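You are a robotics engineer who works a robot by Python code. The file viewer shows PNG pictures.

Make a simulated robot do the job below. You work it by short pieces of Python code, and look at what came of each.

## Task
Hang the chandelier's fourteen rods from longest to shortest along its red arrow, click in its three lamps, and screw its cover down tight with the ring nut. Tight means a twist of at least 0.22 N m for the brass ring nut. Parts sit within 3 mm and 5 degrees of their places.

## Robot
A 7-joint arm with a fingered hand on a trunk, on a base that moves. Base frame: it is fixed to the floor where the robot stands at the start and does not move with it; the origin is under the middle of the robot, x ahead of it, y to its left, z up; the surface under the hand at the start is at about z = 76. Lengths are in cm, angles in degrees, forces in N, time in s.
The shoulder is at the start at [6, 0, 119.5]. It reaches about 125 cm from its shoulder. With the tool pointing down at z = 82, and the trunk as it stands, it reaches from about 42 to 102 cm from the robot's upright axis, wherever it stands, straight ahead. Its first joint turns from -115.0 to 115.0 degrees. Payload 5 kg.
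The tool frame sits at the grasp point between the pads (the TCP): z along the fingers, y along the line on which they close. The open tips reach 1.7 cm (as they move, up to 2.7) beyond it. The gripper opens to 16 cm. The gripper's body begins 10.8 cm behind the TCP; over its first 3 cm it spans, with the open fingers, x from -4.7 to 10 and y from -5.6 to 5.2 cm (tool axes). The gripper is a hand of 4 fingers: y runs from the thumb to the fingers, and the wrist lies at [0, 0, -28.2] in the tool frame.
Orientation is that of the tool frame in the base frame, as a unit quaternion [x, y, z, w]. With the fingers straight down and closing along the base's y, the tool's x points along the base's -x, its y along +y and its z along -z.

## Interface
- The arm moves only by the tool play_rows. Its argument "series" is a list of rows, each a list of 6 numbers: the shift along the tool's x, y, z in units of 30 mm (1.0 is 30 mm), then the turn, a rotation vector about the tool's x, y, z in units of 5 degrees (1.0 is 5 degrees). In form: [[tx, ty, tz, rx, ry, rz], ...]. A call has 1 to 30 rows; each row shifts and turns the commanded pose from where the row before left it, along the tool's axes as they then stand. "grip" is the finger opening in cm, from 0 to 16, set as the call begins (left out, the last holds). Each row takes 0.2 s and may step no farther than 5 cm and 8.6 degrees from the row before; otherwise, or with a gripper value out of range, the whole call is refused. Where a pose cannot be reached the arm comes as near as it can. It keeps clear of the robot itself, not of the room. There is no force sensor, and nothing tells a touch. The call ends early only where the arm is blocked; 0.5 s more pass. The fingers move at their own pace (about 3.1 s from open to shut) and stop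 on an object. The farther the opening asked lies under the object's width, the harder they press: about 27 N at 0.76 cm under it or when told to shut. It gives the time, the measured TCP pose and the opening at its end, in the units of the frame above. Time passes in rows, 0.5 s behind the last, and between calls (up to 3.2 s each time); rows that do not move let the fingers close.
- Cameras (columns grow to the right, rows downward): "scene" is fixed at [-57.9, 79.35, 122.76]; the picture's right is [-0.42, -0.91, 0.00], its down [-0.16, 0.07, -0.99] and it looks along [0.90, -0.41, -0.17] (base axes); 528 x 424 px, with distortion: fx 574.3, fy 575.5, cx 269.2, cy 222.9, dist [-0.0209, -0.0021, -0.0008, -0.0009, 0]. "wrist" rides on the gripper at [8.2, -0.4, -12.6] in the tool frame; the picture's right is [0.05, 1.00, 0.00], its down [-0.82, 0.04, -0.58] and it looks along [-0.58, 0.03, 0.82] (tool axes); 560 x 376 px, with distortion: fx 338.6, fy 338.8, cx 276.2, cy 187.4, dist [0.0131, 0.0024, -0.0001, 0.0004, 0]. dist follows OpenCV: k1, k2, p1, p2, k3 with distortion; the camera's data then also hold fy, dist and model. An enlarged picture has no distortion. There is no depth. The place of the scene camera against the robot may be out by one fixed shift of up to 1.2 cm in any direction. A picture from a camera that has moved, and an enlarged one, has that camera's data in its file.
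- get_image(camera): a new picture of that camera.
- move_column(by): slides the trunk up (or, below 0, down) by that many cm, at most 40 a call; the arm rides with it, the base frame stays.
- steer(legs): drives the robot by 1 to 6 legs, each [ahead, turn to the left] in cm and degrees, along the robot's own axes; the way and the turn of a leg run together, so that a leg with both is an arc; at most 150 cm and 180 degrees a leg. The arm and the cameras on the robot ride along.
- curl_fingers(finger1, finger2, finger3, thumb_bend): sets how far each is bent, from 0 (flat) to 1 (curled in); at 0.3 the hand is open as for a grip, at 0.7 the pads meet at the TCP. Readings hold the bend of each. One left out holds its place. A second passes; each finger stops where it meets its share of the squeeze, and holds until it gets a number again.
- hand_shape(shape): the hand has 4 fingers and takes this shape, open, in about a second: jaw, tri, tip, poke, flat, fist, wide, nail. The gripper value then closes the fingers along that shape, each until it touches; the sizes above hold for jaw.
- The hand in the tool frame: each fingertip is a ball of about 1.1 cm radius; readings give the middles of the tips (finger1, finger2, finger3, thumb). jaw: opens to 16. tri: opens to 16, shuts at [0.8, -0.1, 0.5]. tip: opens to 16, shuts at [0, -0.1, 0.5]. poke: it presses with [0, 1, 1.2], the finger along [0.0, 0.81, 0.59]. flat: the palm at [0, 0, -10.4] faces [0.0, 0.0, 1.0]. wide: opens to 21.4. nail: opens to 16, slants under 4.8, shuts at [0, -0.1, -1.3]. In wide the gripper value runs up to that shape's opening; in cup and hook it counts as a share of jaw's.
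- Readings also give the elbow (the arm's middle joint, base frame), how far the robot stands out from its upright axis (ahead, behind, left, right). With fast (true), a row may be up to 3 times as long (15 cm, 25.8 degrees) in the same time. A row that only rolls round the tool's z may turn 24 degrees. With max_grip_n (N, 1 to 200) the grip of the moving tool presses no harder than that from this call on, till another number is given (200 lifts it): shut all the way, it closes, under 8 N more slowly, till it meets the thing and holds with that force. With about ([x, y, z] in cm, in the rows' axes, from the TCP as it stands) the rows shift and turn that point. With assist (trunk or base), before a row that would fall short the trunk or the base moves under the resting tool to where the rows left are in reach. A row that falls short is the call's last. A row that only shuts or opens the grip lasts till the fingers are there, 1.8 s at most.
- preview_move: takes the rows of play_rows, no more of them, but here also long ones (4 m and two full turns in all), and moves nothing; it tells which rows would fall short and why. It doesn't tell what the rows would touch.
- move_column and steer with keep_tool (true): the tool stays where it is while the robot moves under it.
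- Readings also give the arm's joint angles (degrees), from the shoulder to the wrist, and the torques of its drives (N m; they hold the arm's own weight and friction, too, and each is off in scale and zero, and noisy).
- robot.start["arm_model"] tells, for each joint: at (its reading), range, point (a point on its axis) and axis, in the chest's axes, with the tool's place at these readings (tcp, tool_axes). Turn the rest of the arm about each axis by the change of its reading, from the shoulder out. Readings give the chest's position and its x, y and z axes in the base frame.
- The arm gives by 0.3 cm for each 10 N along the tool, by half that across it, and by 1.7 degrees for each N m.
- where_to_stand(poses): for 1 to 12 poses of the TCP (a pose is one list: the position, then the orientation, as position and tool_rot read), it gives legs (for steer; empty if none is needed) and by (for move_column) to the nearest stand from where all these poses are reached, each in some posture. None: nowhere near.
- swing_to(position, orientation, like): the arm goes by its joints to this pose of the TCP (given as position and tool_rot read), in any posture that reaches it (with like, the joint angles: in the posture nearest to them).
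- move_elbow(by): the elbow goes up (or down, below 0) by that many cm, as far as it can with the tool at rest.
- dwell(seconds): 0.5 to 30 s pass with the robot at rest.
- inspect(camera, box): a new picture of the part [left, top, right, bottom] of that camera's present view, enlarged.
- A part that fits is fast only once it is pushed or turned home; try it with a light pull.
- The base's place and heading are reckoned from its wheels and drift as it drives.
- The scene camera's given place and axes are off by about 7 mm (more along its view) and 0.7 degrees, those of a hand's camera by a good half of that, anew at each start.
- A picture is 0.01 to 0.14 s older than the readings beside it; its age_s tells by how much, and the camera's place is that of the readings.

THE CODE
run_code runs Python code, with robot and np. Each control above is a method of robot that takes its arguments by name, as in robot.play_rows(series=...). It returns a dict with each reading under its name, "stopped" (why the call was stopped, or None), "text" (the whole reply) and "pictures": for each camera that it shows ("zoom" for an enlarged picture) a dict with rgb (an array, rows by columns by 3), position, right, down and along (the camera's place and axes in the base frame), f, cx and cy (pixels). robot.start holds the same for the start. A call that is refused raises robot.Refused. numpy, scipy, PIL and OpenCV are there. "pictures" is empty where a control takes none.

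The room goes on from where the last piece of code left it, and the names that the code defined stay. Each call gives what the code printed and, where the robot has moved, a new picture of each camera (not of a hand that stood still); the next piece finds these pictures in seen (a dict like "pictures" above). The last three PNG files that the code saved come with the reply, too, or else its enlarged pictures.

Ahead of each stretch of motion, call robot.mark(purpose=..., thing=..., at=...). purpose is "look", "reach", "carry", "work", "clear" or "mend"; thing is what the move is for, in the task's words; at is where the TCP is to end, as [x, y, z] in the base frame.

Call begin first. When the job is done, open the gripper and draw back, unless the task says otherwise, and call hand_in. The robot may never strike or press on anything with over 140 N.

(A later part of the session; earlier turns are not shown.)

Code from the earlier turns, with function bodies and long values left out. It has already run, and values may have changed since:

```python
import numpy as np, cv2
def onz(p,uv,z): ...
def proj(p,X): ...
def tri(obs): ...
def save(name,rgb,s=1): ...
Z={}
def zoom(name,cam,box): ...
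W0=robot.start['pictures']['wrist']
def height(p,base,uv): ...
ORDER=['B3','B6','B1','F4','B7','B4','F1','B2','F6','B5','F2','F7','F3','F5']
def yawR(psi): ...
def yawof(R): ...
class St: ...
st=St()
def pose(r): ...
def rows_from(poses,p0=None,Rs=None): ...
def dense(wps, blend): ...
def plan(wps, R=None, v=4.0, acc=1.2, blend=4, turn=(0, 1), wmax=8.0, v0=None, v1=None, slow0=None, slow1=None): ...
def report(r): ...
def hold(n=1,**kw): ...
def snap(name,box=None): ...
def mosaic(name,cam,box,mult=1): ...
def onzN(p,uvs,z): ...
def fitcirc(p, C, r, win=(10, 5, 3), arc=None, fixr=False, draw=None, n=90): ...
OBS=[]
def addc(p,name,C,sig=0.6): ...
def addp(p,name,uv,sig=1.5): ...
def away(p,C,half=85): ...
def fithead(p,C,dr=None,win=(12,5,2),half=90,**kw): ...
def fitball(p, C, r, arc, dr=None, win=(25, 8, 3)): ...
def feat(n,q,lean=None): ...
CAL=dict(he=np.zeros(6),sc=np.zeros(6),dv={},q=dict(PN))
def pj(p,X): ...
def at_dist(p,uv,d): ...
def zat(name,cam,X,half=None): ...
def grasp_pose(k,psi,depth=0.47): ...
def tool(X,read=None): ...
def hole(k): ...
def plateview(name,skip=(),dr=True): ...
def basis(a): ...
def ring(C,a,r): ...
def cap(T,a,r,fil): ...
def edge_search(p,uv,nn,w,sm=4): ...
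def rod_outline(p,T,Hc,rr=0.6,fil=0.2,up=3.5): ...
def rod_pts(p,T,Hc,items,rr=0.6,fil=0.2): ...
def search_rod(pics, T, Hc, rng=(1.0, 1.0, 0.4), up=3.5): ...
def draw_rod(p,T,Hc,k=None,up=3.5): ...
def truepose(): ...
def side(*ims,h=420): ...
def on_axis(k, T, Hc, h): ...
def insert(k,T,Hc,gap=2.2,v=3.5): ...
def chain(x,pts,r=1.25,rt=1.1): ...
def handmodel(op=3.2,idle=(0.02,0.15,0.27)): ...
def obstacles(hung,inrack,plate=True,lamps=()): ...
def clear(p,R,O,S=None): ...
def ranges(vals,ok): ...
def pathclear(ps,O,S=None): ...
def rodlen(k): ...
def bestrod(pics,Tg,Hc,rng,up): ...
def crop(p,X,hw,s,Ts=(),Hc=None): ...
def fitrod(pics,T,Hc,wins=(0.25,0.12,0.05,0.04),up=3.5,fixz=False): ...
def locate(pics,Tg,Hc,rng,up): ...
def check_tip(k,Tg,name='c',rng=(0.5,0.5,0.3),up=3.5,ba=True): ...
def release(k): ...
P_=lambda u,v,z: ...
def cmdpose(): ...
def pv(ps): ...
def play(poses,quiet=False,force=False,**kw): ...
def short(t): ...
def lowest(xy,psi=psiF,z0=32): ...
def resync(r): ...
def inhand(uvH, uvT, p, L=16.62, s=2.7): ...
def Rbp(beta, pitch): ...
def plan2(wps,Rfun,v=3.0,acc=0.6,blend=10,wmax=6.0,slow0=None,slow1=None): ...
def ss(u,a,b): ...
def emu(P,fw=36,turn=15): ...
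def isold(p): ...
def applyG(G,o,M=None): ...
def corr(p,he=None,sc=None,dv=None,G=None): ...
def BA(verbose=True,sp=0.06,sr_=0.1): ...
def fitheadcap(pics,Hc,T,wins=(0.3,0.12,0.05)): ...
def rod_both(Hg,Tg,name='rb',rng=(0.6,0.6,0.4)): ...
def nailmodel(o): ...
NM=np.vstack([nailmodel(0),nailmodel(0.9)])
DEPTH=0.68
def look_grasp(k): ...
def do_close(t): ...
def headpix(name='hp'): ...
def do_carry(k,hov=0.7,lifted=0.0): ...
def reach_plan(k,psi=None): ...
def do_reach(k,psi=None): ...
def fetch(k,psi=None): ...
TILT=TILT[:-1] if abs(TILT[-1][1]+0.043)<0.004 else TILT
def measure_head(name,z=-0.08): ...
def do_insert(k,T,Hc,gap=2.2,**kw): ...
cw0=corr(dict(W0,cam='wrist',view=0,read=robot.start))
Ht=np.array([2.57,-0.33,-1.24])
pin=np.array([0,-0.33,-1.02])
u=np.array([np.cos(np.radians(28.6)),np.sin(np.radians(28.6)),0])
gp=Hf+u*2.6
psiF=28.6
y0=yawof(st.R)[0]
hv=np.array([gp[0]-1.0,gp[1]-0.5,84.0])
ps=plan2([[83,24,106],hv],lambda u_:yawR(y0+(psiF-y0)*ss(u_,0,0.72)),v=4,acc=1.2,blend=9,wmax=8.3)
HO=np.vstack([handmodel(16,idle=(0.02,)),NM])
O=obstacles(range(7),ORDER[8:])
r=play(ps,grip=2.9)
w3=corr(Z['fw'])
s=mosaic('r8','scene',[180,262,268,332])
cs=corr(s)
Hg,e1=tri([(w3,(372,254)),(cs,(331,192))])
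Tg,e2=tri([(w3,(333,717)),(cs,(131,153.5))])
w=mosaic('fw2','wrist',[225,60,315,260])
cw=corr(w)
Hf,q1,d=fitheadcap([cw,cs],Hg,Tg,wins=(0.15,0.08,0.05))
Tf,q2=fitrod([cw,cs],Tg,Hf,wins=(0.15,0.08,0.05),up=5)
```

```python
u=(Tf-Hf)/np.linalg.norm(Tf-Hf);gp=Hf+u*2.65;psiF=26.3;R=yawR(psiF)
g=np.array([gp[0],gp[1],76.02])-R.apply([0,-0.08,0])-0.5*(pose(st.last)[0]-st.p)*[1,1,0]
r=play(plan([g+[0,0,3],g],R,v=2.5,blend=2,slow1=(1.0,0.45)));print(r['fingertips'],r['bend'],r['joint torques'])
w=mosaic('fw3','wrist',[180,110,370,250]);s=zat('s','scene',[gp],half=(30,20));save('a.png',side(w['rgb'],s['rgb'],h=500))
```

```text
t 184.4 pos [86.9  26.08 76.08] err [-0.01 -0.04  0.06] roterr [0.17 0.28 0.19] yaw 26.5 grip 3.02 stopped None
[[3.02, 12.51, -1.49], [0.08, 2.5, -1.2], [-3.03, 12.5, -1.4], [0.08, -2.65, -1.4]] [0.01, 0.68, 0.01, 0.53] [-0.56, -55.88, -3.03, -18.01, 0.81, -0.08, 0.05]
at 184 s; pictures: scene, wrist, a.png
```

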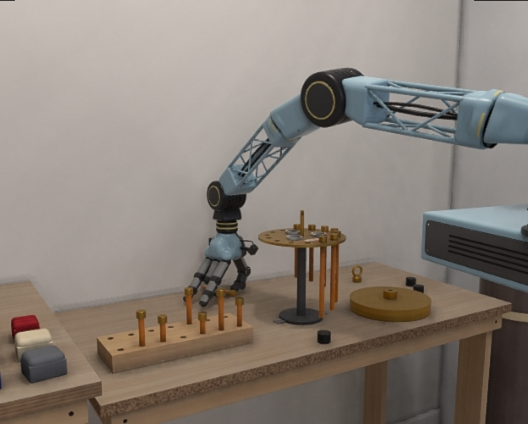

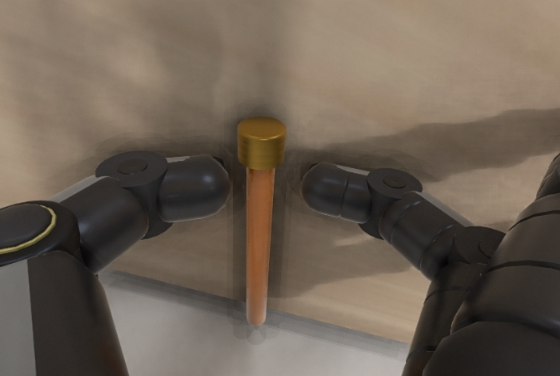

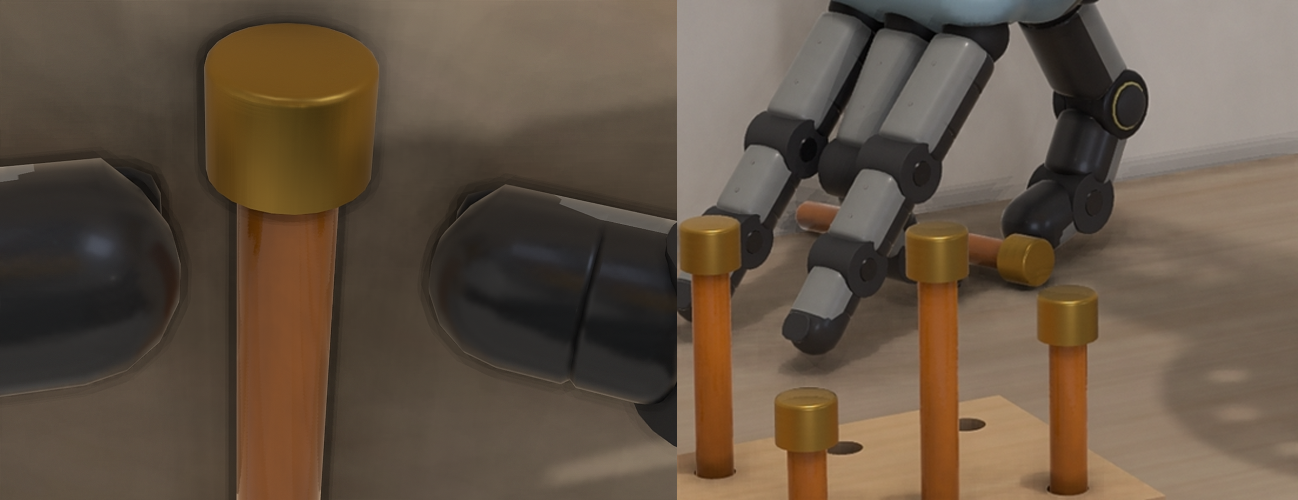

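```python
p1=st.p+st.R.apply([0,-0.15,0.14])
r=play([(p1,st.R),(p1,st.R)],grip=0,max_grip_n=5);print(r['fingertips'],r['bend'])
assert r['grip_width']>0.4
r=play([(st.p+[0,0,0.8*i],st.R) for i in range(1,6)]);print(r['fingertips'],r['bend'])
tp,tR=pose(r);Hc,T=rod_both(tp+tR.apply([2.6,-0.15,-1.3]),tp+tR.apply([-10.35,-0.15,0.0]))
```

```text
t 185.2 pos [86.94 25.88 75.96] err [-0.04 -0.11  0.08] roterr [0.17 0.28 0.19] yaw 26.5 grip 1.42 stopped None
[[3.02, 12.51, -1.49], [-0.06, 1.66, -1.18], [-3.03, 12.5, -1.4], [0.04, -2.06, -1.32]] [0.01, 0.72, 0.01, 0.57]
t 186.9 pos [86.87 25.96 79.93] err [-0.11 -0.03  0.05] roterr [0.17 0.28 0.19] yaw 26.5 grip 0.68 stopped None
[[2.99, 10.04, 0.21], [-0.05, 1.15, -1.13], [-3.04, 10.04, 0.22], [0.0, -1.94, -1.41]] [0.22, 0.74, 0.22, 0.58]
head [ 2.5  -0.37 -1.42] tip [-10.52  -0.44   0.17] L 13.11 q 0.80 0.47
at 187 s; pictures: scene, wrist, a.png
```

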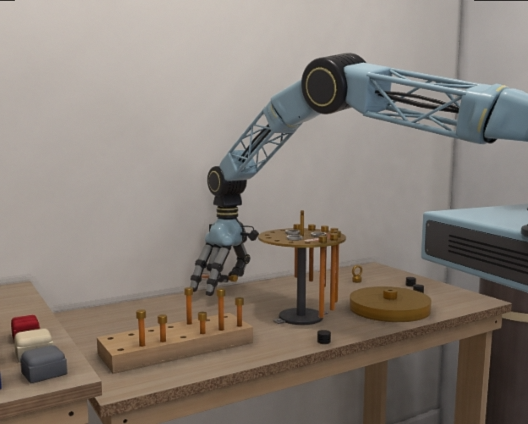

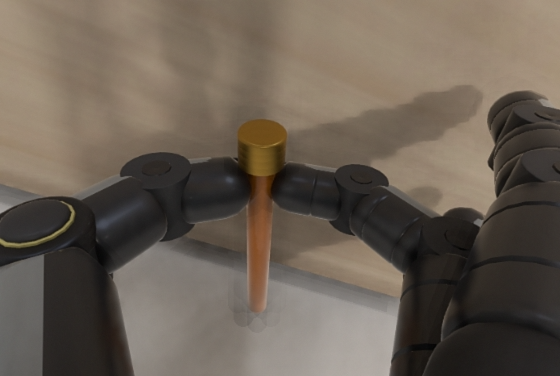

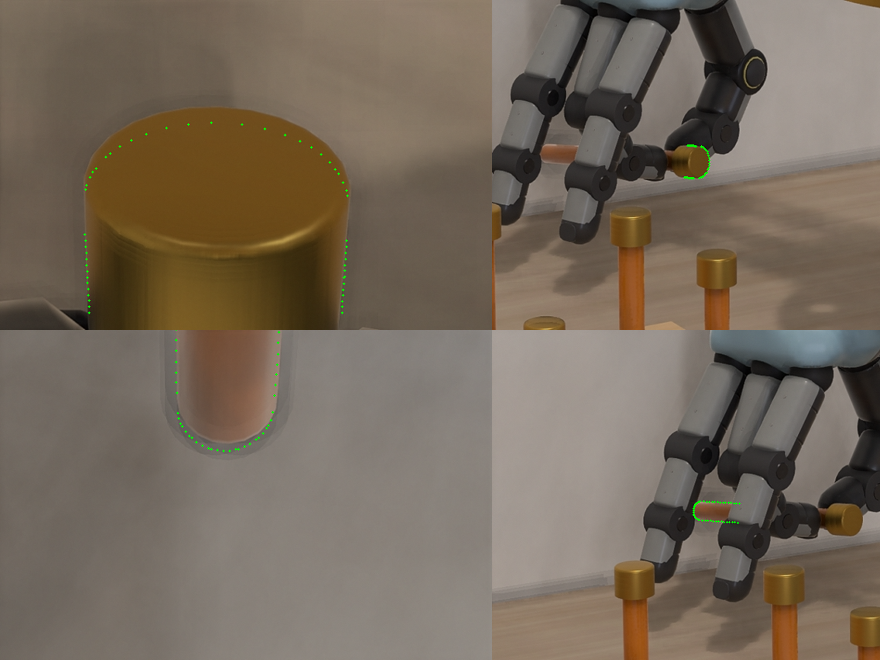

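```python
Ht=np.array([2.62,-0.35,-1.25]);Tt=Ht+np.array([-12.96,-0.02,1.12]);droop=5.0
b0=206.3;b1=103;R=Rbp(b1,90-droop);hv=hole(7)+[0,0,1.2]-R.apply(Tt)
SR=np.array([np.r_[Tt+(Ht-Tt)*t,0.6] for t in np.linspace(0.045,0.8,12)])
def wall(ps,S): return min((96.3-0.115*(X[:,1]-27)-X[:,0]-S[:,3]).min() for X in (p+R_.apply(S[:,:3]) for p,R_ in ps))
for via,(ya,yb,pa,pb) in (([[84,24.5,92],[80,22,110]],(0.08,0.62,0.45,0.93)),([[83,24,95],[79,21,111]],(0.1,0.58,0.5,0.95))):
    ps=plan2(via+[hv+[0,0,2.5],hv],lambda u_:Rbp(b0+(b1-b0)*ss(u_,ya,yb),(90-droop)*ss(u_,pa,pb)),v=3,acc=0.7,blend=[8,8,1.5],wmax=7)
    print(len(ps),pv(ps+[(hv-[0,0,9],R)]),pathclear(ps,O,NM),pathclear(ps[:-3],O,SR),'wall',wall(ps,NM),wall(ps,SR),wall(ps,np.array([[0,0,-28,9.]])))
```

```text
31 every row is in reach (np.float64(4.108132398294994), 'plate') (np.float64(3.6080211104536004), 'plate') wall 0.5387847510719184 -0.3730834611061823 0.5963802625077506
32 every row is in reach (np.float64(4.007241018749921), 'plate') (np.float64(3.7479091588640725), 'head6') wall 0.7480755346679218 -0.36101723807448705 0.6084464855394316
at 187 s; pictures: scene, wrist
```

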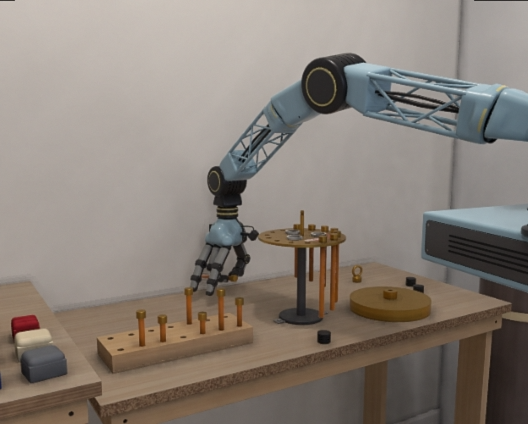

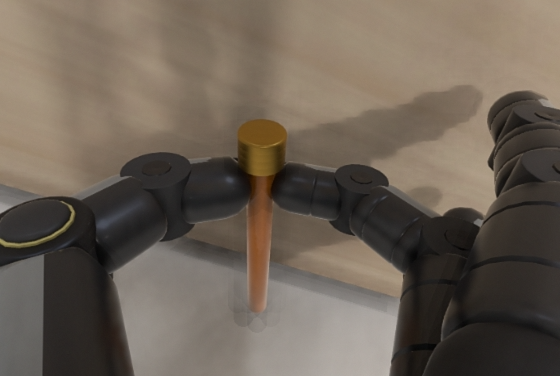

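```python
best=None
for via in ([[81.5,24,92],[76,20,110]],[[82,25,90],[75,21,109]],[[82.5,24.5,90],[76,21,108]]):
  for (ya,yb,pa,pb) in ((0.15,0.72,0.55,0.97),(0.2,0.75,0.6,0.97)):
    ps=plan2(via+[hv+[0,0,2.5],hv],lambda u_:Rbp(b0+(b1-b0)*ss(u_,ya,yb),(90-droop)*ss(u_,pa,pb)),v=3,acc=0.7,blend=[8,8,1.5],wmax=7.8)
    c=(pathclear(ps,O,NM)[0],pathclear(ps[:-3],O,SR)[0],wall(ps[5:],NM),wall(ps[5:],SR));t=pv(ps)
    print(via,ya,len(ps),t[:30],np.round(c,1))
    if t.startswith('every') and (best is None or min(c)>best[0]): best=(min(c),ps)
ps=best[1];print(best[0],len(ps))
if best[0]>1.8:
    if len(ps)>30:
        idx=np.linspace(0,len(ps)-1,30);print('over 30 rows')
    robot.mark(purpose='mend',thing='fallen rod 8: hang it in the eighth hole',at=list(hole(7)+[0,0,2.8]-R.apply(pin)))
    r=play(ps);print(r['joint angles'])
    tp,tR=pose(r);Hc,T=rod_both(tp+tR.apply(Ht),tp+tR.apply(Tt));print(T-hole(7))
    m=mosaic('hw','wrist',[120,200,400,376]);cm=corr(m);dr=m['rgb'].copy()
    for k in range(14):
        for q in pj(cm,ring(hole(k),np.array([0,0,1.]),0.69))[::4]: cv2.circle(dr,(int(q[0]),int(q[1])),1,(0,255,255),-1)
    save('b.png',dr,0.8)
```

```text
[[81.5, 24, 92], [76, 20, 110]] 0.15 28 every row is in reach [3.  3.4 4.2 3.4]
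[[81.5, 24, 92], [76, 20, 110]] 0.2 29 every row is in reach [3.1 3.3 4.7 3.7]
[[82, 25, 90], [75, 21, 109]] 0.15 28 every row is in reach [2.6 3.3 4.7 3.6]
[[82, 25, 90], [75, 21, 109]] 0.2 29 every row is in reach [3.  3.2 5.2 3.9]
[[82.5, 24.5, 90], [76, 21, 108]] 0.15 28 every row is in reach [3.  3.1 4.2 3.3]
[[82.5, 24.5, 90], [76, 21, 108]] 0.2 29 every row is in reach [3.2 3.  4.7 3.5]
3.084632396610065 29
t 193.0 pos [ 70.88  18.08 108.17] err [ 0.06 -0.05  0.02] roterr [0.08 0.18 0.04] yaw -89.0 grip 0.64 stopped None
[0.9, 53.9, -4.1, 90.7, 75.6, 98.0, -56.5]
head [ 2.75 -0.21 -1.21] tip [-10.23  -0.24  -0.09] L 13.02 q 0.98 0.91
[0.15 0.03 1.33]
at 193 s; pictures: scene, wrist, a.png, b.png
```

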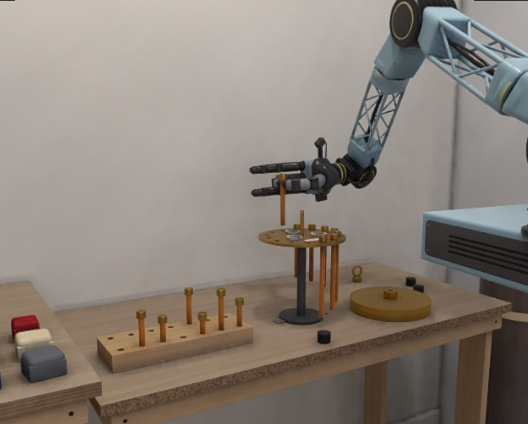

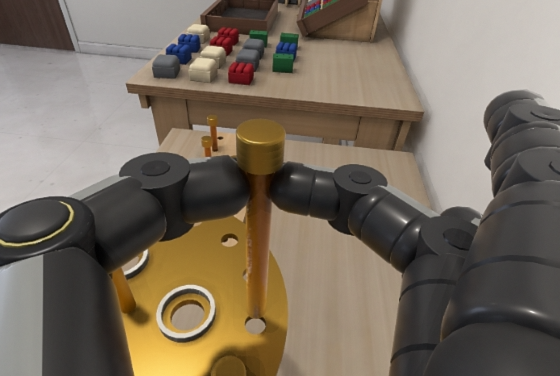

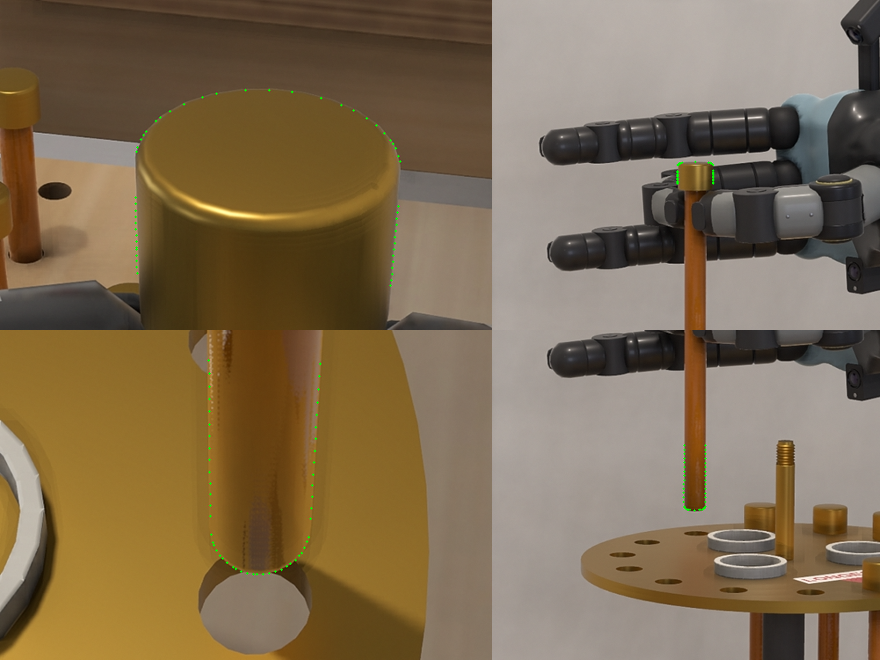

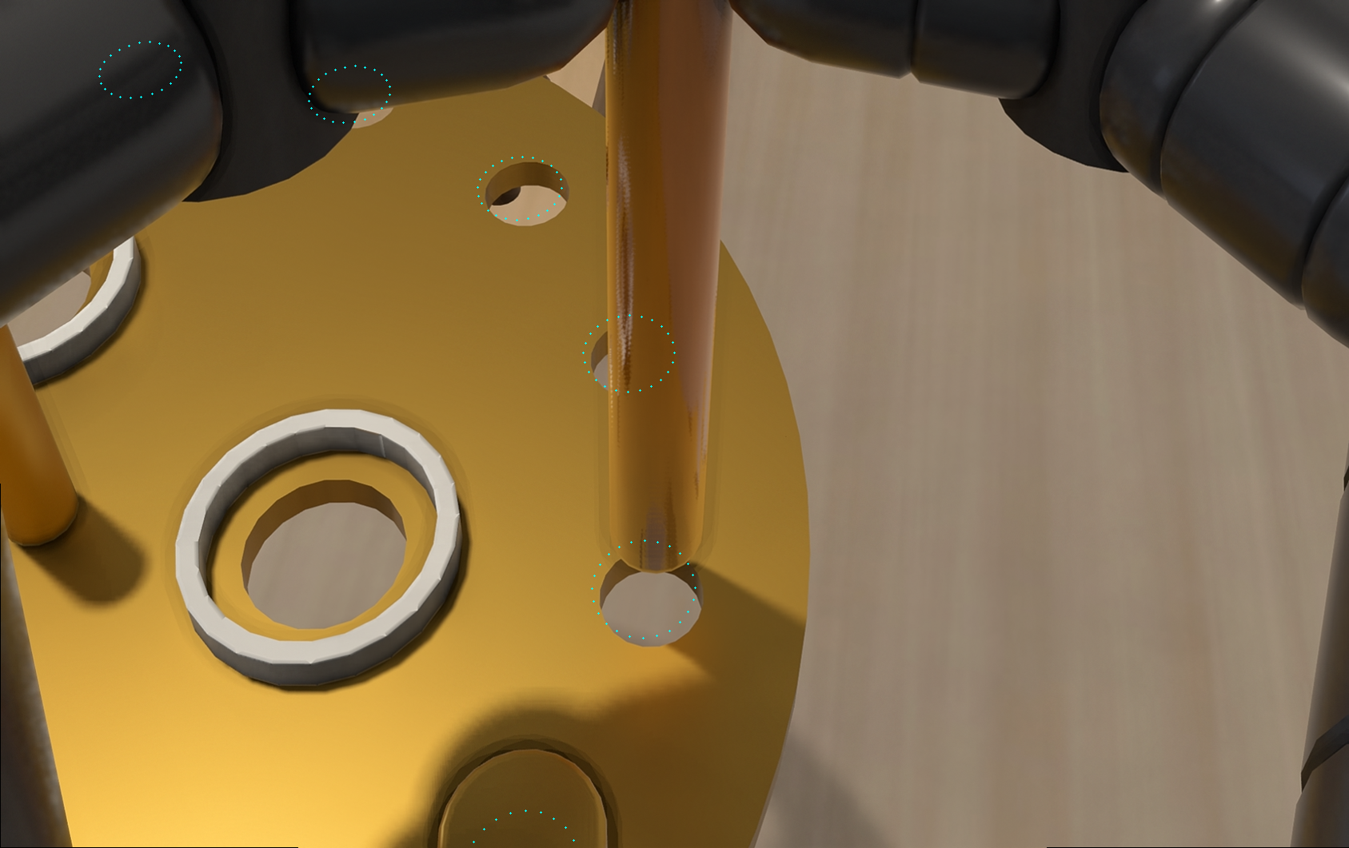

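```python
c=fitcirc(cm,hole(9),0.69,win=(12,4,2),fixr=True);print(c);OBS.append((m,'h9',pj(cm,c[0])[0],0.8))
c=fitcirc(cm,hole(7),0.69,win=(12,4,2),fixr=True,arc=(180,380));print(c);OBS.append((m,'h7',pj(cm,c[0])[0],1.0))
C=feat('sock1',CAL['q']);c=fitcirc(cm,C+[0.1,-0.1,0],1.83,win=(6,3,2),fixr=True,arc=(10,190));print(c,c[0]-C);OBS.append((m,'sock1',pj(cm,c[0])[0],1.0))
BA(False);print(CAL['dv'][len(st.log)])
Hc,T=rod_both(Hc,T,rng=(0.3,0.3,0.2));print(T-hole(7))
assert np.linalg.norm((T-hole(7))[:2])<0.3
p1,a=on_axis(7,T,Hc,0.3);dz=(hole(7)[2]+2.8+2.68)-(Hc[2]+p1[2]-st.p[2]);p2=p1+a*dz/a[2];d=p1-st.p
ps=plan([st.p+[d[0],d[1],d[2]*0.55],p1,p2],v=2.5,acc=0.8,blend=0.3,slow0=(1.8,0.55),slow1=(1.0,0.6),v0=0.2);print(p2,pathclear(ps,O,NM))
r=play(ps);print(r['fingertips'])
s=zat('s','scene',[hole(7)+[0,0,1]],half=(44,35));save('b.png',s['rgb'],1.5)
```

```text
(array([66.93, 23.21, 96.66]), 0.69, 0.02181123507831446, 1.0)
(array([70.82, 16.96, 96.66]), 0.69, 0.2108129702246106, 0.9888888888888889)
(array([66.35, 16.48, 97.26]), 1.83, 0.25100149798757876, 1.0) [ 0.12 -0.06  0.  ]
[-0.1   0.04  0.01  0.02  0.02  0.09]
head [ 2.73 -0.21 -1.19] tip [-10.23  -0.24  -0.08] L 13.01 q 0.96 0.91
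[0.02 0.1  1.35]
[70.76 18.03 99.26] (np.float64(0.2290972259239794), 'head5')
t 195.4 pos [70.78 17.98 99.35] err [ 0.02 -0.05  0.09] roterr [ 0.   -0.18  0.06] yaw -88.7 grip 0.64 stopped None
[[2.98, 9.97, 0.14], [0.01, 1.05, -1.19], [-3.02, 10.03, 0.2], [0.0, -1.94, -1.41]]
at 195 s; pictures: scene, wrist, a.png, b.png
```

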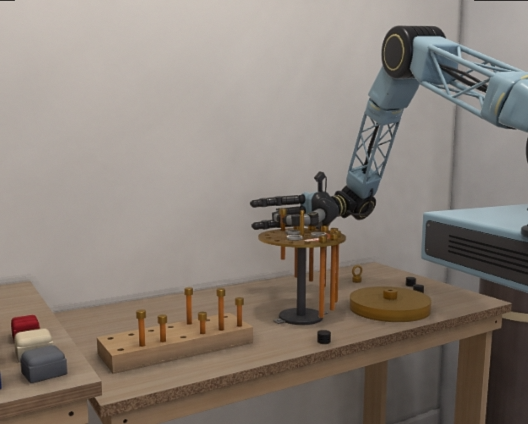

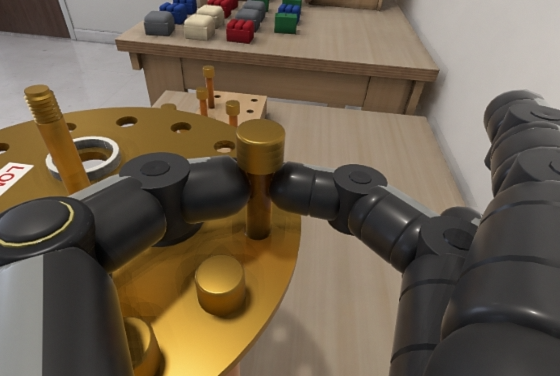

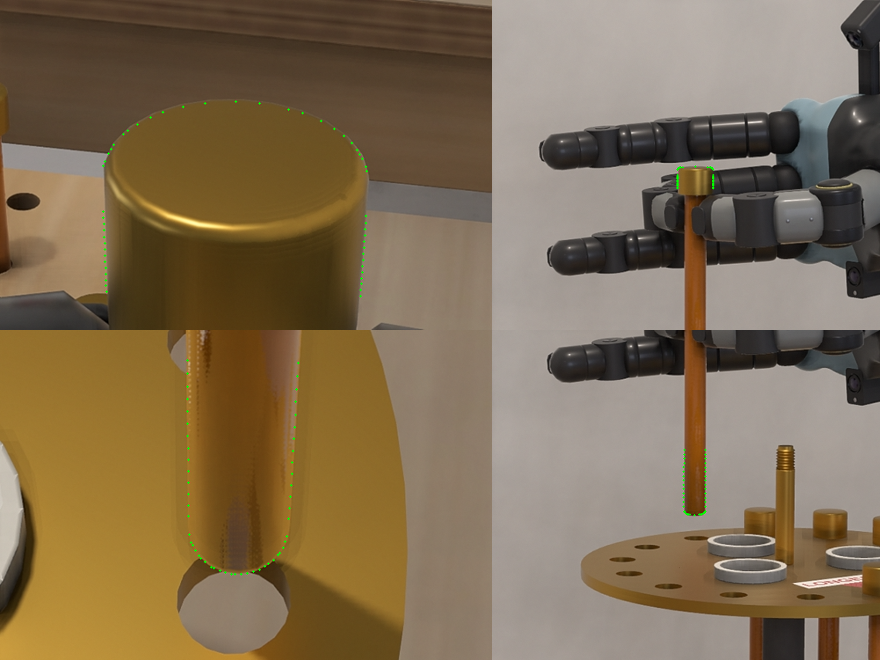

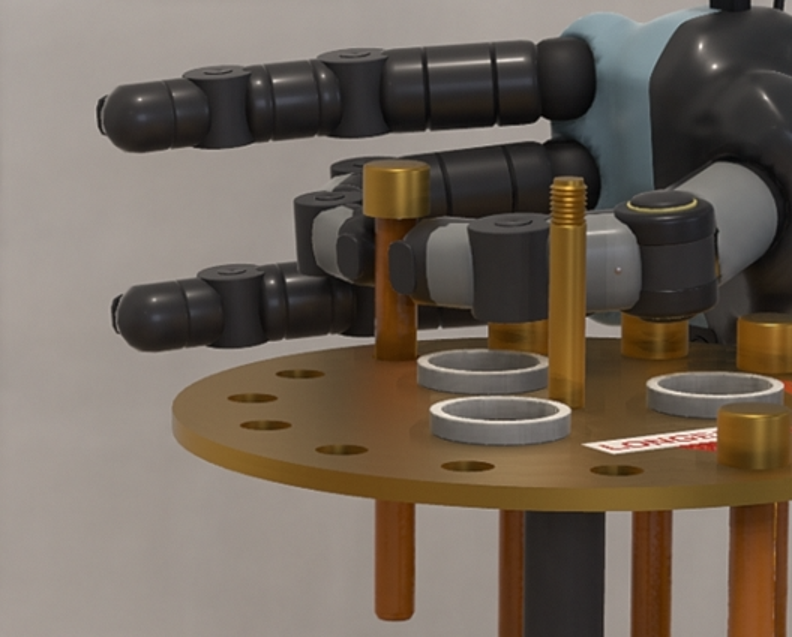

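```python
robot.mark(purpose='clear',thing='rod 8 of 14',at=list(st.p+[0,0,10]))
r=hold(1,grip=3.0)
s=zat('s','scene',[hole(7)+[0,0,1]],half=(44,35));save('b.png',s['rgb'],1.2)
def facets(p,C,r=0.935,half=85):
    a0,a1=away(p,C,half);th=np.radians(np.linspace(a0,a1,340));U=np.c_[np.cos(th),np.sin(th),0*th]
    uv=pj(p,C+r*U);nn=pj(p,C+(r+0.01)*U)-uv;sc=np.linalg.norm(nn,axis=1)/0.01;nn/=np.linalg.norm(nn,axis=1)[:,None]
    E,ok,g=edge_search(p,uv,nn,4);e=((E-uv)*nn).sum(1)/sc;e=e-np.polyval(np.polyfit(th,e,4),th)
    sp={n:(e*np.exp(-1j*n*th)).mean()*2 for n in range(10,41,2)};n=max(sp,key=lambda n:abs(sp[n]))
    return n,abs(sp[n]),(-np.degrees(np.angle(sp[n]))/n)%(360/n)
for p,nme,uv,sg in OBS:
    if nme[0]=='e' and p['cam']=='wrist' and (sg==2.0 and p['rgb'].shape[0]==375 or nme=='eB3' and p is Z['g0w']):
        cp=corr(p);C=onz(cp,uv,feat(nme,CAL['q'])[2]);n,amp,ph=facets(cp,C);psi=yawof(pose(p['read'])[1])[0]+(CAL['G'][5] if isold(p) else 0)
        print(nme,'n',n,'amp %.3f'%amp,'vertex az %.1f'%ph,'psi %.1f'%psi,'pinch from vertex %.1f'%((psi+90-ph)%(360/n)))
```

```text
t 197.1 pos [70.75 17.98 99.36] err [-0.01 -0.05  0.1 ] roterr [-0.11 -0.2  -0.06] yaw -88.7 grip 2.97 stopped None
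eB3 n 24 amp 0.003 vertex az 6.3 psi -40.4 pinch from vertex 13.3
eB6 n 24 amp 0.003 vertex az 6.7 psi -109.3 pinch from vertex 3.9
eB1 n 12 amp 0.003 vertex az 26.0 psi -85.6 pinch from vertex 8.4
eF4 n 24 amp 0.003 vertex az 6.3 psi -64.8 pinch from vertex 3.9
eB7 n 24 amp 0.003 vertex az 6.4 psi -40.7 pinch from vertex 12.9
eB4 n 24 amp 0.003 vertex az 6.7 psi -111.8 pinch from vertex 1.5
eF1 n 24 amp 0.003 vertex az 7.2 psi -71.8 pinch from vertex 11.0
eB2 n 24 amp 0.003 vertex az 6.2 psi -119.9 pinch from vertex 8.9
at 197 s; pictures: scene, wrist, b.png
```

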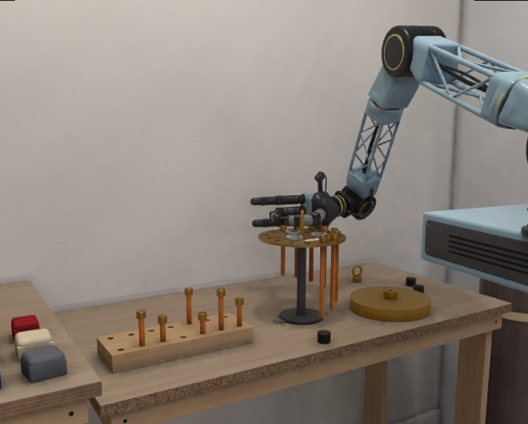

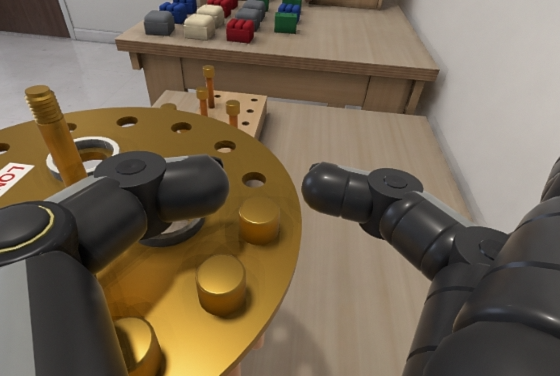

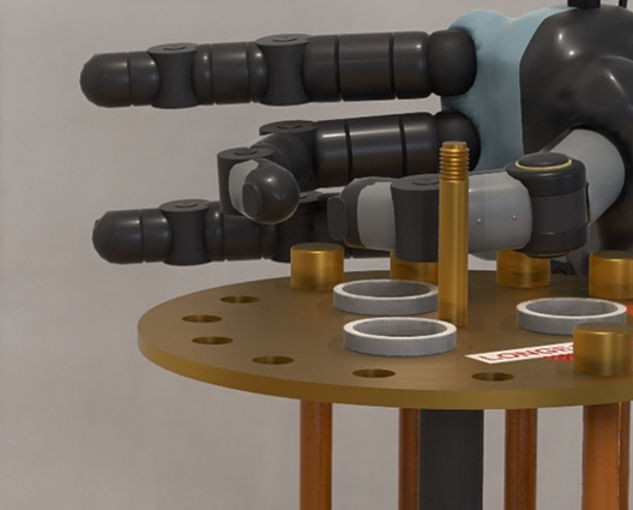

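```python
for nme in ('g0w','g1w','h0w','hd'):
    p=Z[nme];cp=corr(p,dv=np.zeros(6),G=np.zeros(6));tp,tR=pose(p['read']);C=tp+tR.apply([0.12,-0.12,0.05])
    c=fitcirc(cp,C,0.935,win=(15,6,2),arc=away(cp,C,42),fixr=True);print(nme,p['read']['time_s'],np.round(tR.inv().apply(c[0]-tp),3).tolist(),c[2:],p['read']['bend'])
```

```text
g0w 8.8 [0.131, -0.209, 0.05] (0.2437430007346248, 1.0) [0.02, 0.61, 0.02, 0.61]
g1w 10.6 [0.132, -0.107, 0.05] (0.24068081734622515, 1.0) [0.13, 0.67, 0.13, 0.66]
h0w 15.2 [0.232, -0.047, 0.05] (0.23656766865708673, 1.0) [0.26, 0.67, 0.26, 0.66]
hd 15.2 [0.229, -0.047, 0.05] (0.2336933177041453, 1.0) [0.26, 0.67, 0.26, 0.66]
at 197 s; pictures: none, as the robot has not moved
```

```python
g,Rg=grasp_pose('F6',-97,depth=DEPTH)
robot.mark(purpose='reach',thing='rod 9 of 14',at=list(g))
r=play(plan([st.p+[0,0,10]],v=3,slow0=(1,1)))
r=robot.hand_shape(shape='tip');st.last=r
pit=90-droop
ps=plan2([[66,26,111],[g[0],g[1],106],g],lambda u:Rbp(103+(83-103)*ss(u,0.0,0.6),pit*(1-ss(u,0,0.55))),v=4,acc=1.2,blend=[8,8],wmax=8,slow1=(1.5,0.8))
HO=handmodel(16,idle=(0.02,));O=obstacles(range(8),ORDER[9:])
print(len(ps),pv(ps),pathclear(ps,O),pathclear(ps[:14],O,HO),ps[13][0])
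assert pathclear(ps,O)[0]>0.4 and pathclear(ps[:14],O,HO)[0]>1
r=play(ps,grip=3.0,max_grip_n=3);print(r['joint angles'],r['fingertips'])
t,qq=look_grasp(8)
```

```text
t 199.0 pos [ 70.66  17.94 109.39] err [-0.1  -0.09  0.13] roterr [-0.17 -0.14  0.1 ] yaw -88.7 grip 2.97 stopped None
20 every row is in reach (np.float64(2.666352411043665), 'B5') (np.float64(5.196478424671588), 'stud') [ 53.41  40.06 101.4 ]
t 204.3 pos [53.15 40.2  88.61] err [ 0.02 -0.17  0.03] roterr [-0.   -0.    0.11] yaw -96.9 grip 3.18 stopped None
[-54.4, 44.4, -15.9, 103.5, 19.7, 34.7, 33.4] [[3.03, 12.22, -1.19], [0.0, 2.53, 0.61], [-3.04, 12.2, -1.19], [0.02, -2.81, 0.42]]
head in tool [ 0.33 -0.1  -0.05] q 0.9888888888888889 vs model [0.05 0.14 0.  ]
at 204 s; pictures: scene, wrist, b.png
```

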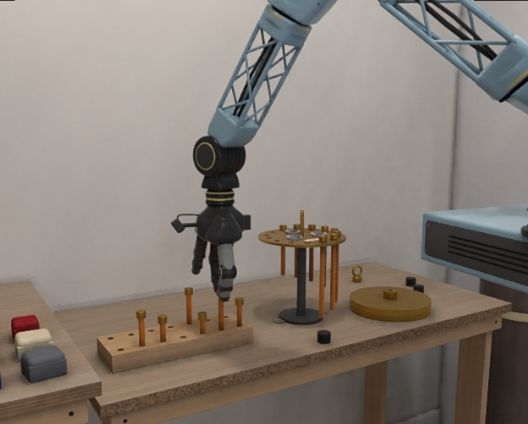

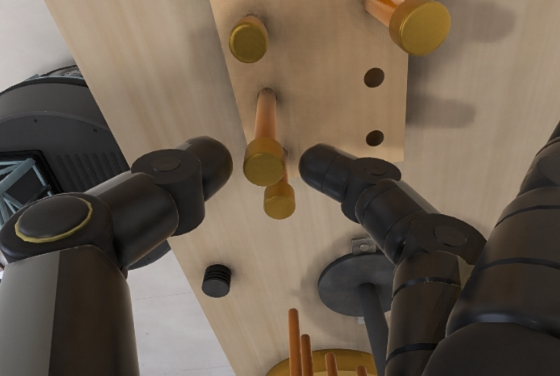

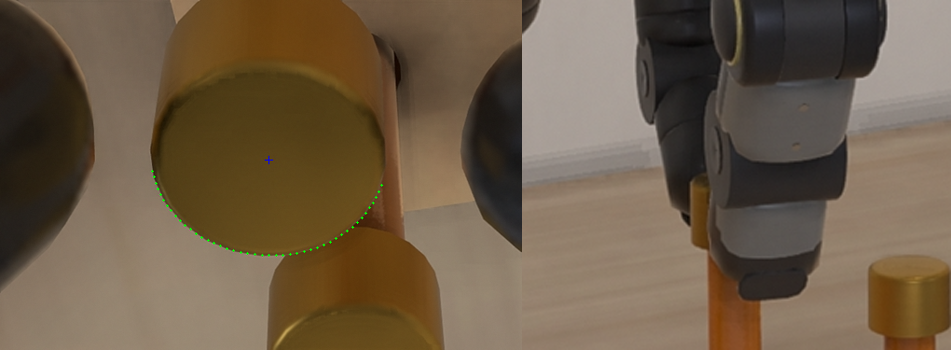

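```python
def head_free(p,C):
    cp=corr(p,dv=np.zeros(6),G=np.zeros(6));tp,tR=pose(p['read'])
    c=fitcirc(cp,C,0.935,win=(20,6,2),arc=away(cp,C,85));X=cp['position']+(c[0]-cp['position'])*0.934/c[1]
    return tR.inv().apply(X-tp),c[1],c[3]
for p,nme,uv,sg in OBS:
    if nme[0]=='e' and p['cam']=='wrist' and (sg==2.0 and p['rgb'].shape[0]==375 or nme=='eB3' and p is Z['g0w']):
        cp=corr(p,dv=np.zeros(6),G=np.zeros(6));print(nme,head_free(p,onz(cp,uv,feat(nme,CAL['q'])[2])))
s=Z['gs'];cs=corr(s);tp,tR=pose(st.last);ft=np.array(st.last['fingertips'])
im=cv2.resize(s['rgb'][150:300,200:340],None,fx=6,fy=6,interpolation=cv2.INTER_CUBIC)
def mk(X,col):
    q=pj(cs,X)[0];cv2.drawMarker(im,(int((q[0]-200+0.5)*6),int((q[1]-150+0.5)*6)),col,cv2.MARKER_CROSS,14,1)
for t_ in ([0,-2.8,0.42],[0,2.5,0.6],[0,-0.1,0.5],[0,-0.1,3],[0,-3.7,1.7]): mk(tp+tR.apply(t_),(0,255,0))
save('a.png',im);print(cs['f']/((tp-cs['position'])@cs['along'])*6)
```

```text
eB3 (array([ 0.12, -0.21,  0.07]), np.float64(0.9266714269397073), 1.0)
eB6 (array([0.11, 0.  , 0.04]), np.float64(0.940448340044234), 1.0)
eB1 (array([0.07, 0.  , 0.14]), np.float64(0.9327830035078734), 0.9888888888888889)
eF4 (array([-0.02,  0.  ,  0.23]), np.float64(0.931245213799046), 1.0)
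eB7 (array([-0.06, -0.17, -0.11]), np.float64(0.9400564365097672), 1.0)
eB4 (array([ 0.18, -0.28,  0.07]), np.float64(0.9266965300970823), 1.0)
eF1 (array([-0.07,  0.02,  0.01]), np.float64(0.9362966384372382), 1.0)
eB2 (array([ 0.2 , -0.22, -0.09]), np.float64(0.9408186584559558), 1.0)
eF6 (array([ 0.28, -0.1 ,  0.02]), np.float64(0.9285447829972132), 0.9888888888888889)
169.2119332839628
at 204 s; pictures: a.png
```

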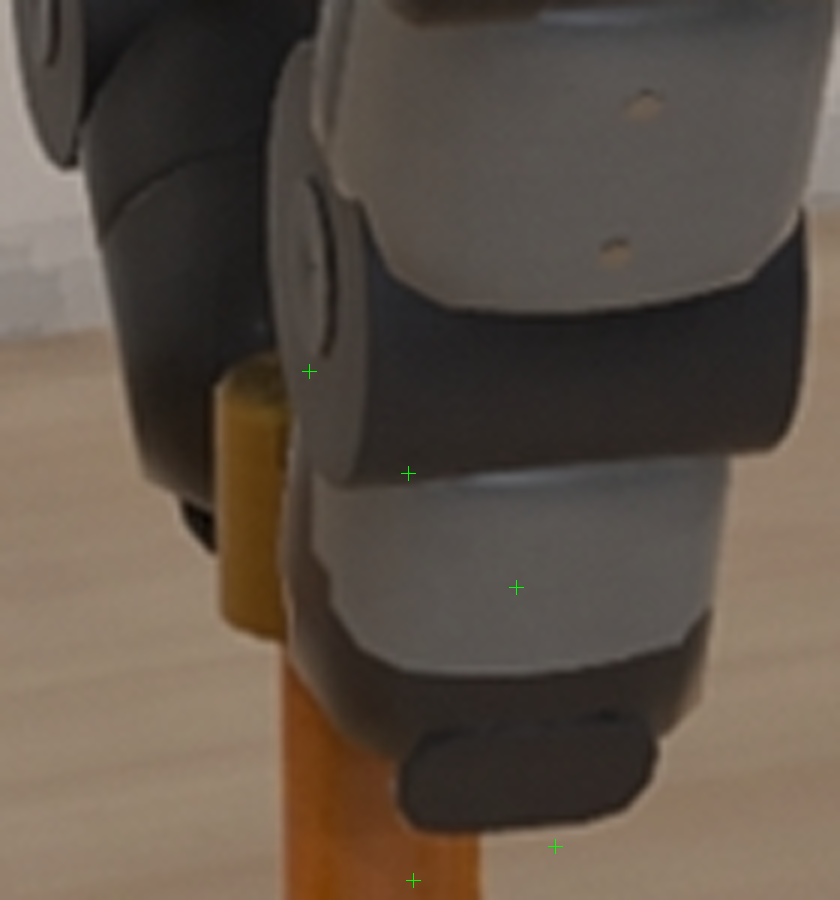

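```python
X0=0.16
def headpix(name='hp'):
    w=mosaic(name,'wrist',[220,132,313,194]);cw=corr(w,dv=np.zeros(6));tp,tR=pose(st.last);best=None
    for x in (0.15,0.45,-0.15,0.75,-0.45):
        C=tp+tR.apply([x,-0.05,-0.05]);A=away(cw,C,42)
        try: c=fitcirc(cw,C,0.935,win=(18,6,2),arc=A,fixr=True,n=50)
        except Exception: continue
        uv=pj(cw,c[0]+0.935*np.array([[np.cos(a),np.sin(a),0] for a in np.radians(np.linspace(*A,30))]));nn=uv-pj(cw,c[0]);nn/=np.linalg.norm(nn,axis=1)[:,None]
        sc=np.minimum(edge_search(cw,uv,nn,1.5)[2],6).mean()*c[3]
        if best is None or sc>best[0]*1.05: best=(sc,c)
    c=best[1];return tR.inv().apply(c[0]-tp),c[3],w['rgb']
def do_close(t,force=3):
    off=np.array([t[0]-X0,t[1]+0.1,0]);ps=[]
    if abs(off[0])>0.07 or abs(off[1])>0.15: ps=[(st.p+st.R.apply(off),st.R)]
    ps=ps+[ps[-1] if ps else (st.p.copy(),st.R)]
    r=play(ps,grip=0,max_grip_n=force,quiet=True)
    for i in range(3):
        gap=r['fingertips'][1][1]-r['fingertips'][3][1]
        if gap>4.15: print('gap',gap,'waiting');r=hold(2,quiet=True)
    print('t',r['time_s'],'grip',r['grip_width'],r['fingertips'][1],r['fingertips'][3],r['bend']);assert 1.2<r['grip_width']<2.1
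t=head_free(Z['gw'],feat('eF6',CAL['q']))[0]
do_close(t);h1=headpix();print(h1[:2])
robot.mark(purpose='carry',thing='rod 9 of 14',at=list(hole(8)+[0,0,2.2]))
r=play(plan([st.p+[0,0,2.2]],v=1.0));h2=headpix();print(h2[:2],r['fingertips'],r['bend'])
s=zat('gs','scene',[st.p]);save('b.png',side(h1[2],h2[2],s['rgb'][100:320,130:400],h=300))
```

```text
t 205.1 grip 1.78 [0.01, 1.93, 0.69] [0.03, -2.19, 0.38] [0.04, 0.66, 0.02, 0.65]
(array([ 0.16,  0.  , -0.05]), 1.0)
t 206.3 pos [53.18 40.48 90.76] err [ 0.03 -0.01 -0.02] roterr [ 0.08 -0.09  0.11] yaw -96.9 grip 1.58 stopped None
(array([ 0.  , -0.07, -0.05]), 1.0) [[3.05, 11.17, -0.48], [0.02, 1.69, 0.64], [-3.0, 11.06, -0.46], [0.0, -2.13, 0.34]] [0.13, 0.67, 0.13, 0.65]
at 206 s; pictures: scene, wrist, b.png
```

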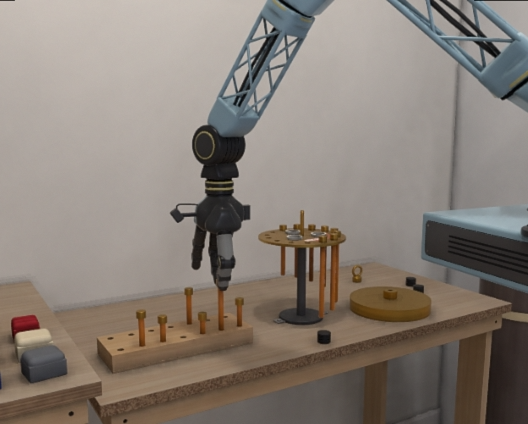

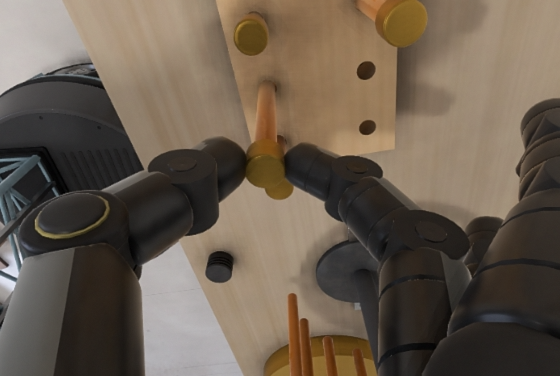

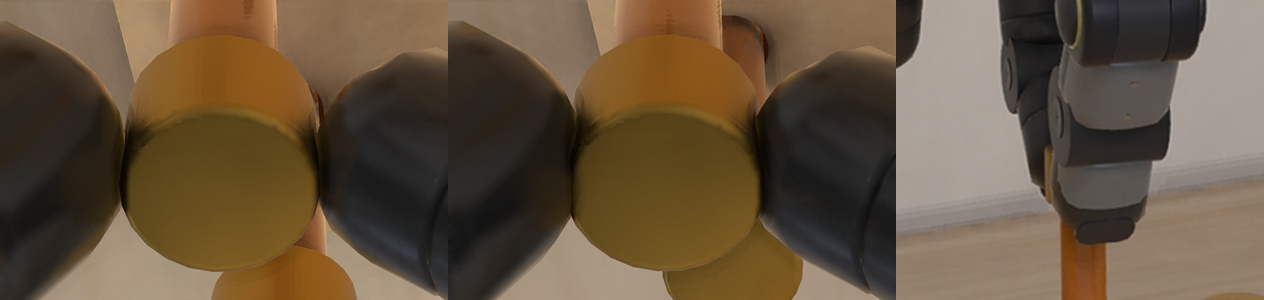

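```python
def shift(a,b):
    # how far the head moved between two pinch pictures, in cm along tool x (if it kept its height)
    def G(i):
        g=cv2.GaussianBlur(cv2.cvtColor(i,cv2.COLOR_RGB2LAB).astype(np.float32),(0,0),1.5);return np.minimum(np.linalg.norm(cv2.Sobel(g,cv2.CV_32F,0,1),axis=2),25)
    A,B=G(a),G(b);T_=A[25:352,215:335];P=cv2.copyMakeBorder(B,120,120,0,0,cv2.BORDER_CONSTANT)
    r_=cv2.matchTemplate(P[:,185:365],T_,cv2.TM_CCOEFF_NORMED);_,mx,_,loc=cv2.minMaxLoc(r_);return round(-(loc[1]-145)/111,2),round((loc[0]-30)/133,2),round(mx,2)
print(shift(h1[2],h2[2]))
r=robot.dwell(seconds=3);st.last=r;h3=headpix();print(h3[:2],shift(h1[2],h3[2]),r['fingertips'],r['bend'],r['grip_width'])
save('b.png',side(h1[2],h2[2],h3[2],h=300))
```

```text
(0.01, -0.03, 0.94)
(array([ 0.  , -0.07, -0.05]), 1.0) (0.01, -0.03, 0.93) [[2.97, 10.95, -0.32], [0.02, 1.69, 0.64], [-2.9, 11.14, -0.39], [0.0, -2.13, 0.34]] [0.15, 0.67, 0.14, 0.65] 1.58
at 209 s; pictures: scene, wrist, b.png
```

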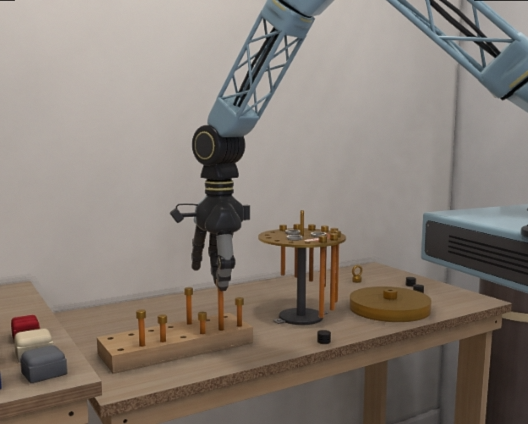

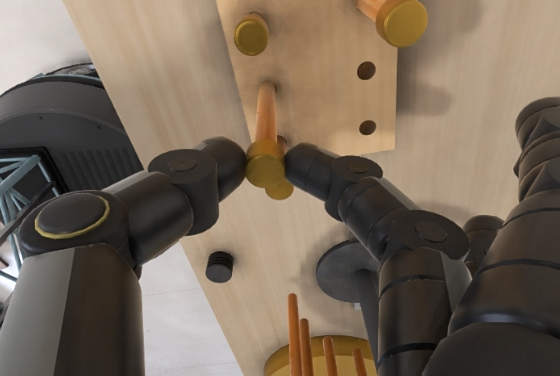

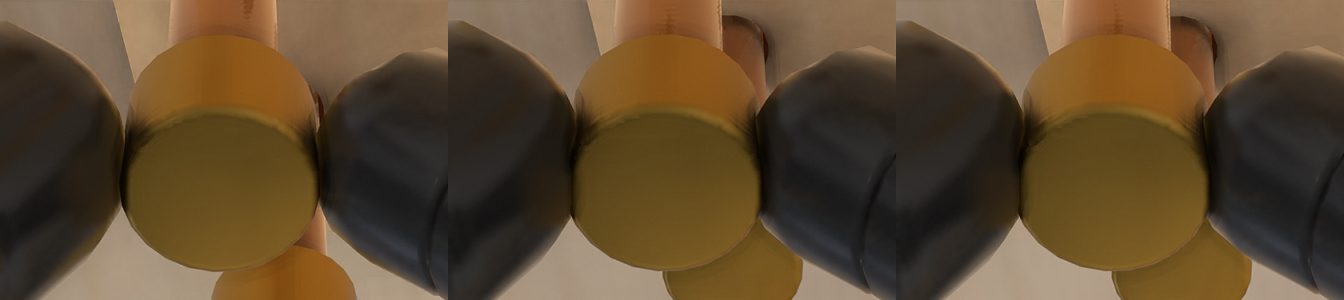

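```python
def measure_head(name,z=-0.08):
    w=mosaic(name,'wrist',[220,132,313,194]);sh=shift(HP[2],w['rgb']);tp,tR=truepose();print('head moved since closing',sh)
    return tp+tR.apply(HP[0]+[sh[0],sh[1],-0.1]),sh[2]
HP=h1;print(TILT);TILT=[t_ for t_ in TILT if abs(t_[0])<0.03]
T,Hc,qq=do_carry(8,lifted=2.2);save('b.png',side(HP[2],Z['chd']['rgb'],h=250))
```

```text
[array([ 0.  , -0.03]), array([ 0.  , -0.03]), array([-0.  , -0.03]), array([ 0.  , -0.03]), array([ 0.01, -0.02]), array([ 0.01, -0.02])]
carry rows 17 ztip 99.8 dodge 0 blend 10 rod clear 2.6 F5 hand clear 3.7 B5
t 213.1 pos [ 69.74  20.55 109.46] err [0.01 0.09 0.11] roterr [ 0.08 -0.09  0.11] yaw -96.9 grip 1.57 stopped None
head moved since closing (0.02, -0.02, 0.81)
holes 5 head(tool) [ 0.18 -0.02 -0.15] q 0.81 1.00 0.98 cams differ 0.06 L 12.32 (12.15) tip(tool) [-0.04 -0.39 12.16] tip-hole [-0.12 -0.08  0.72] axis miss [-0.14 -0.09] true-cmd [0.01 0.04 0.16]
at 213 s; pictures: scene, wrist, a.png, b.png
```

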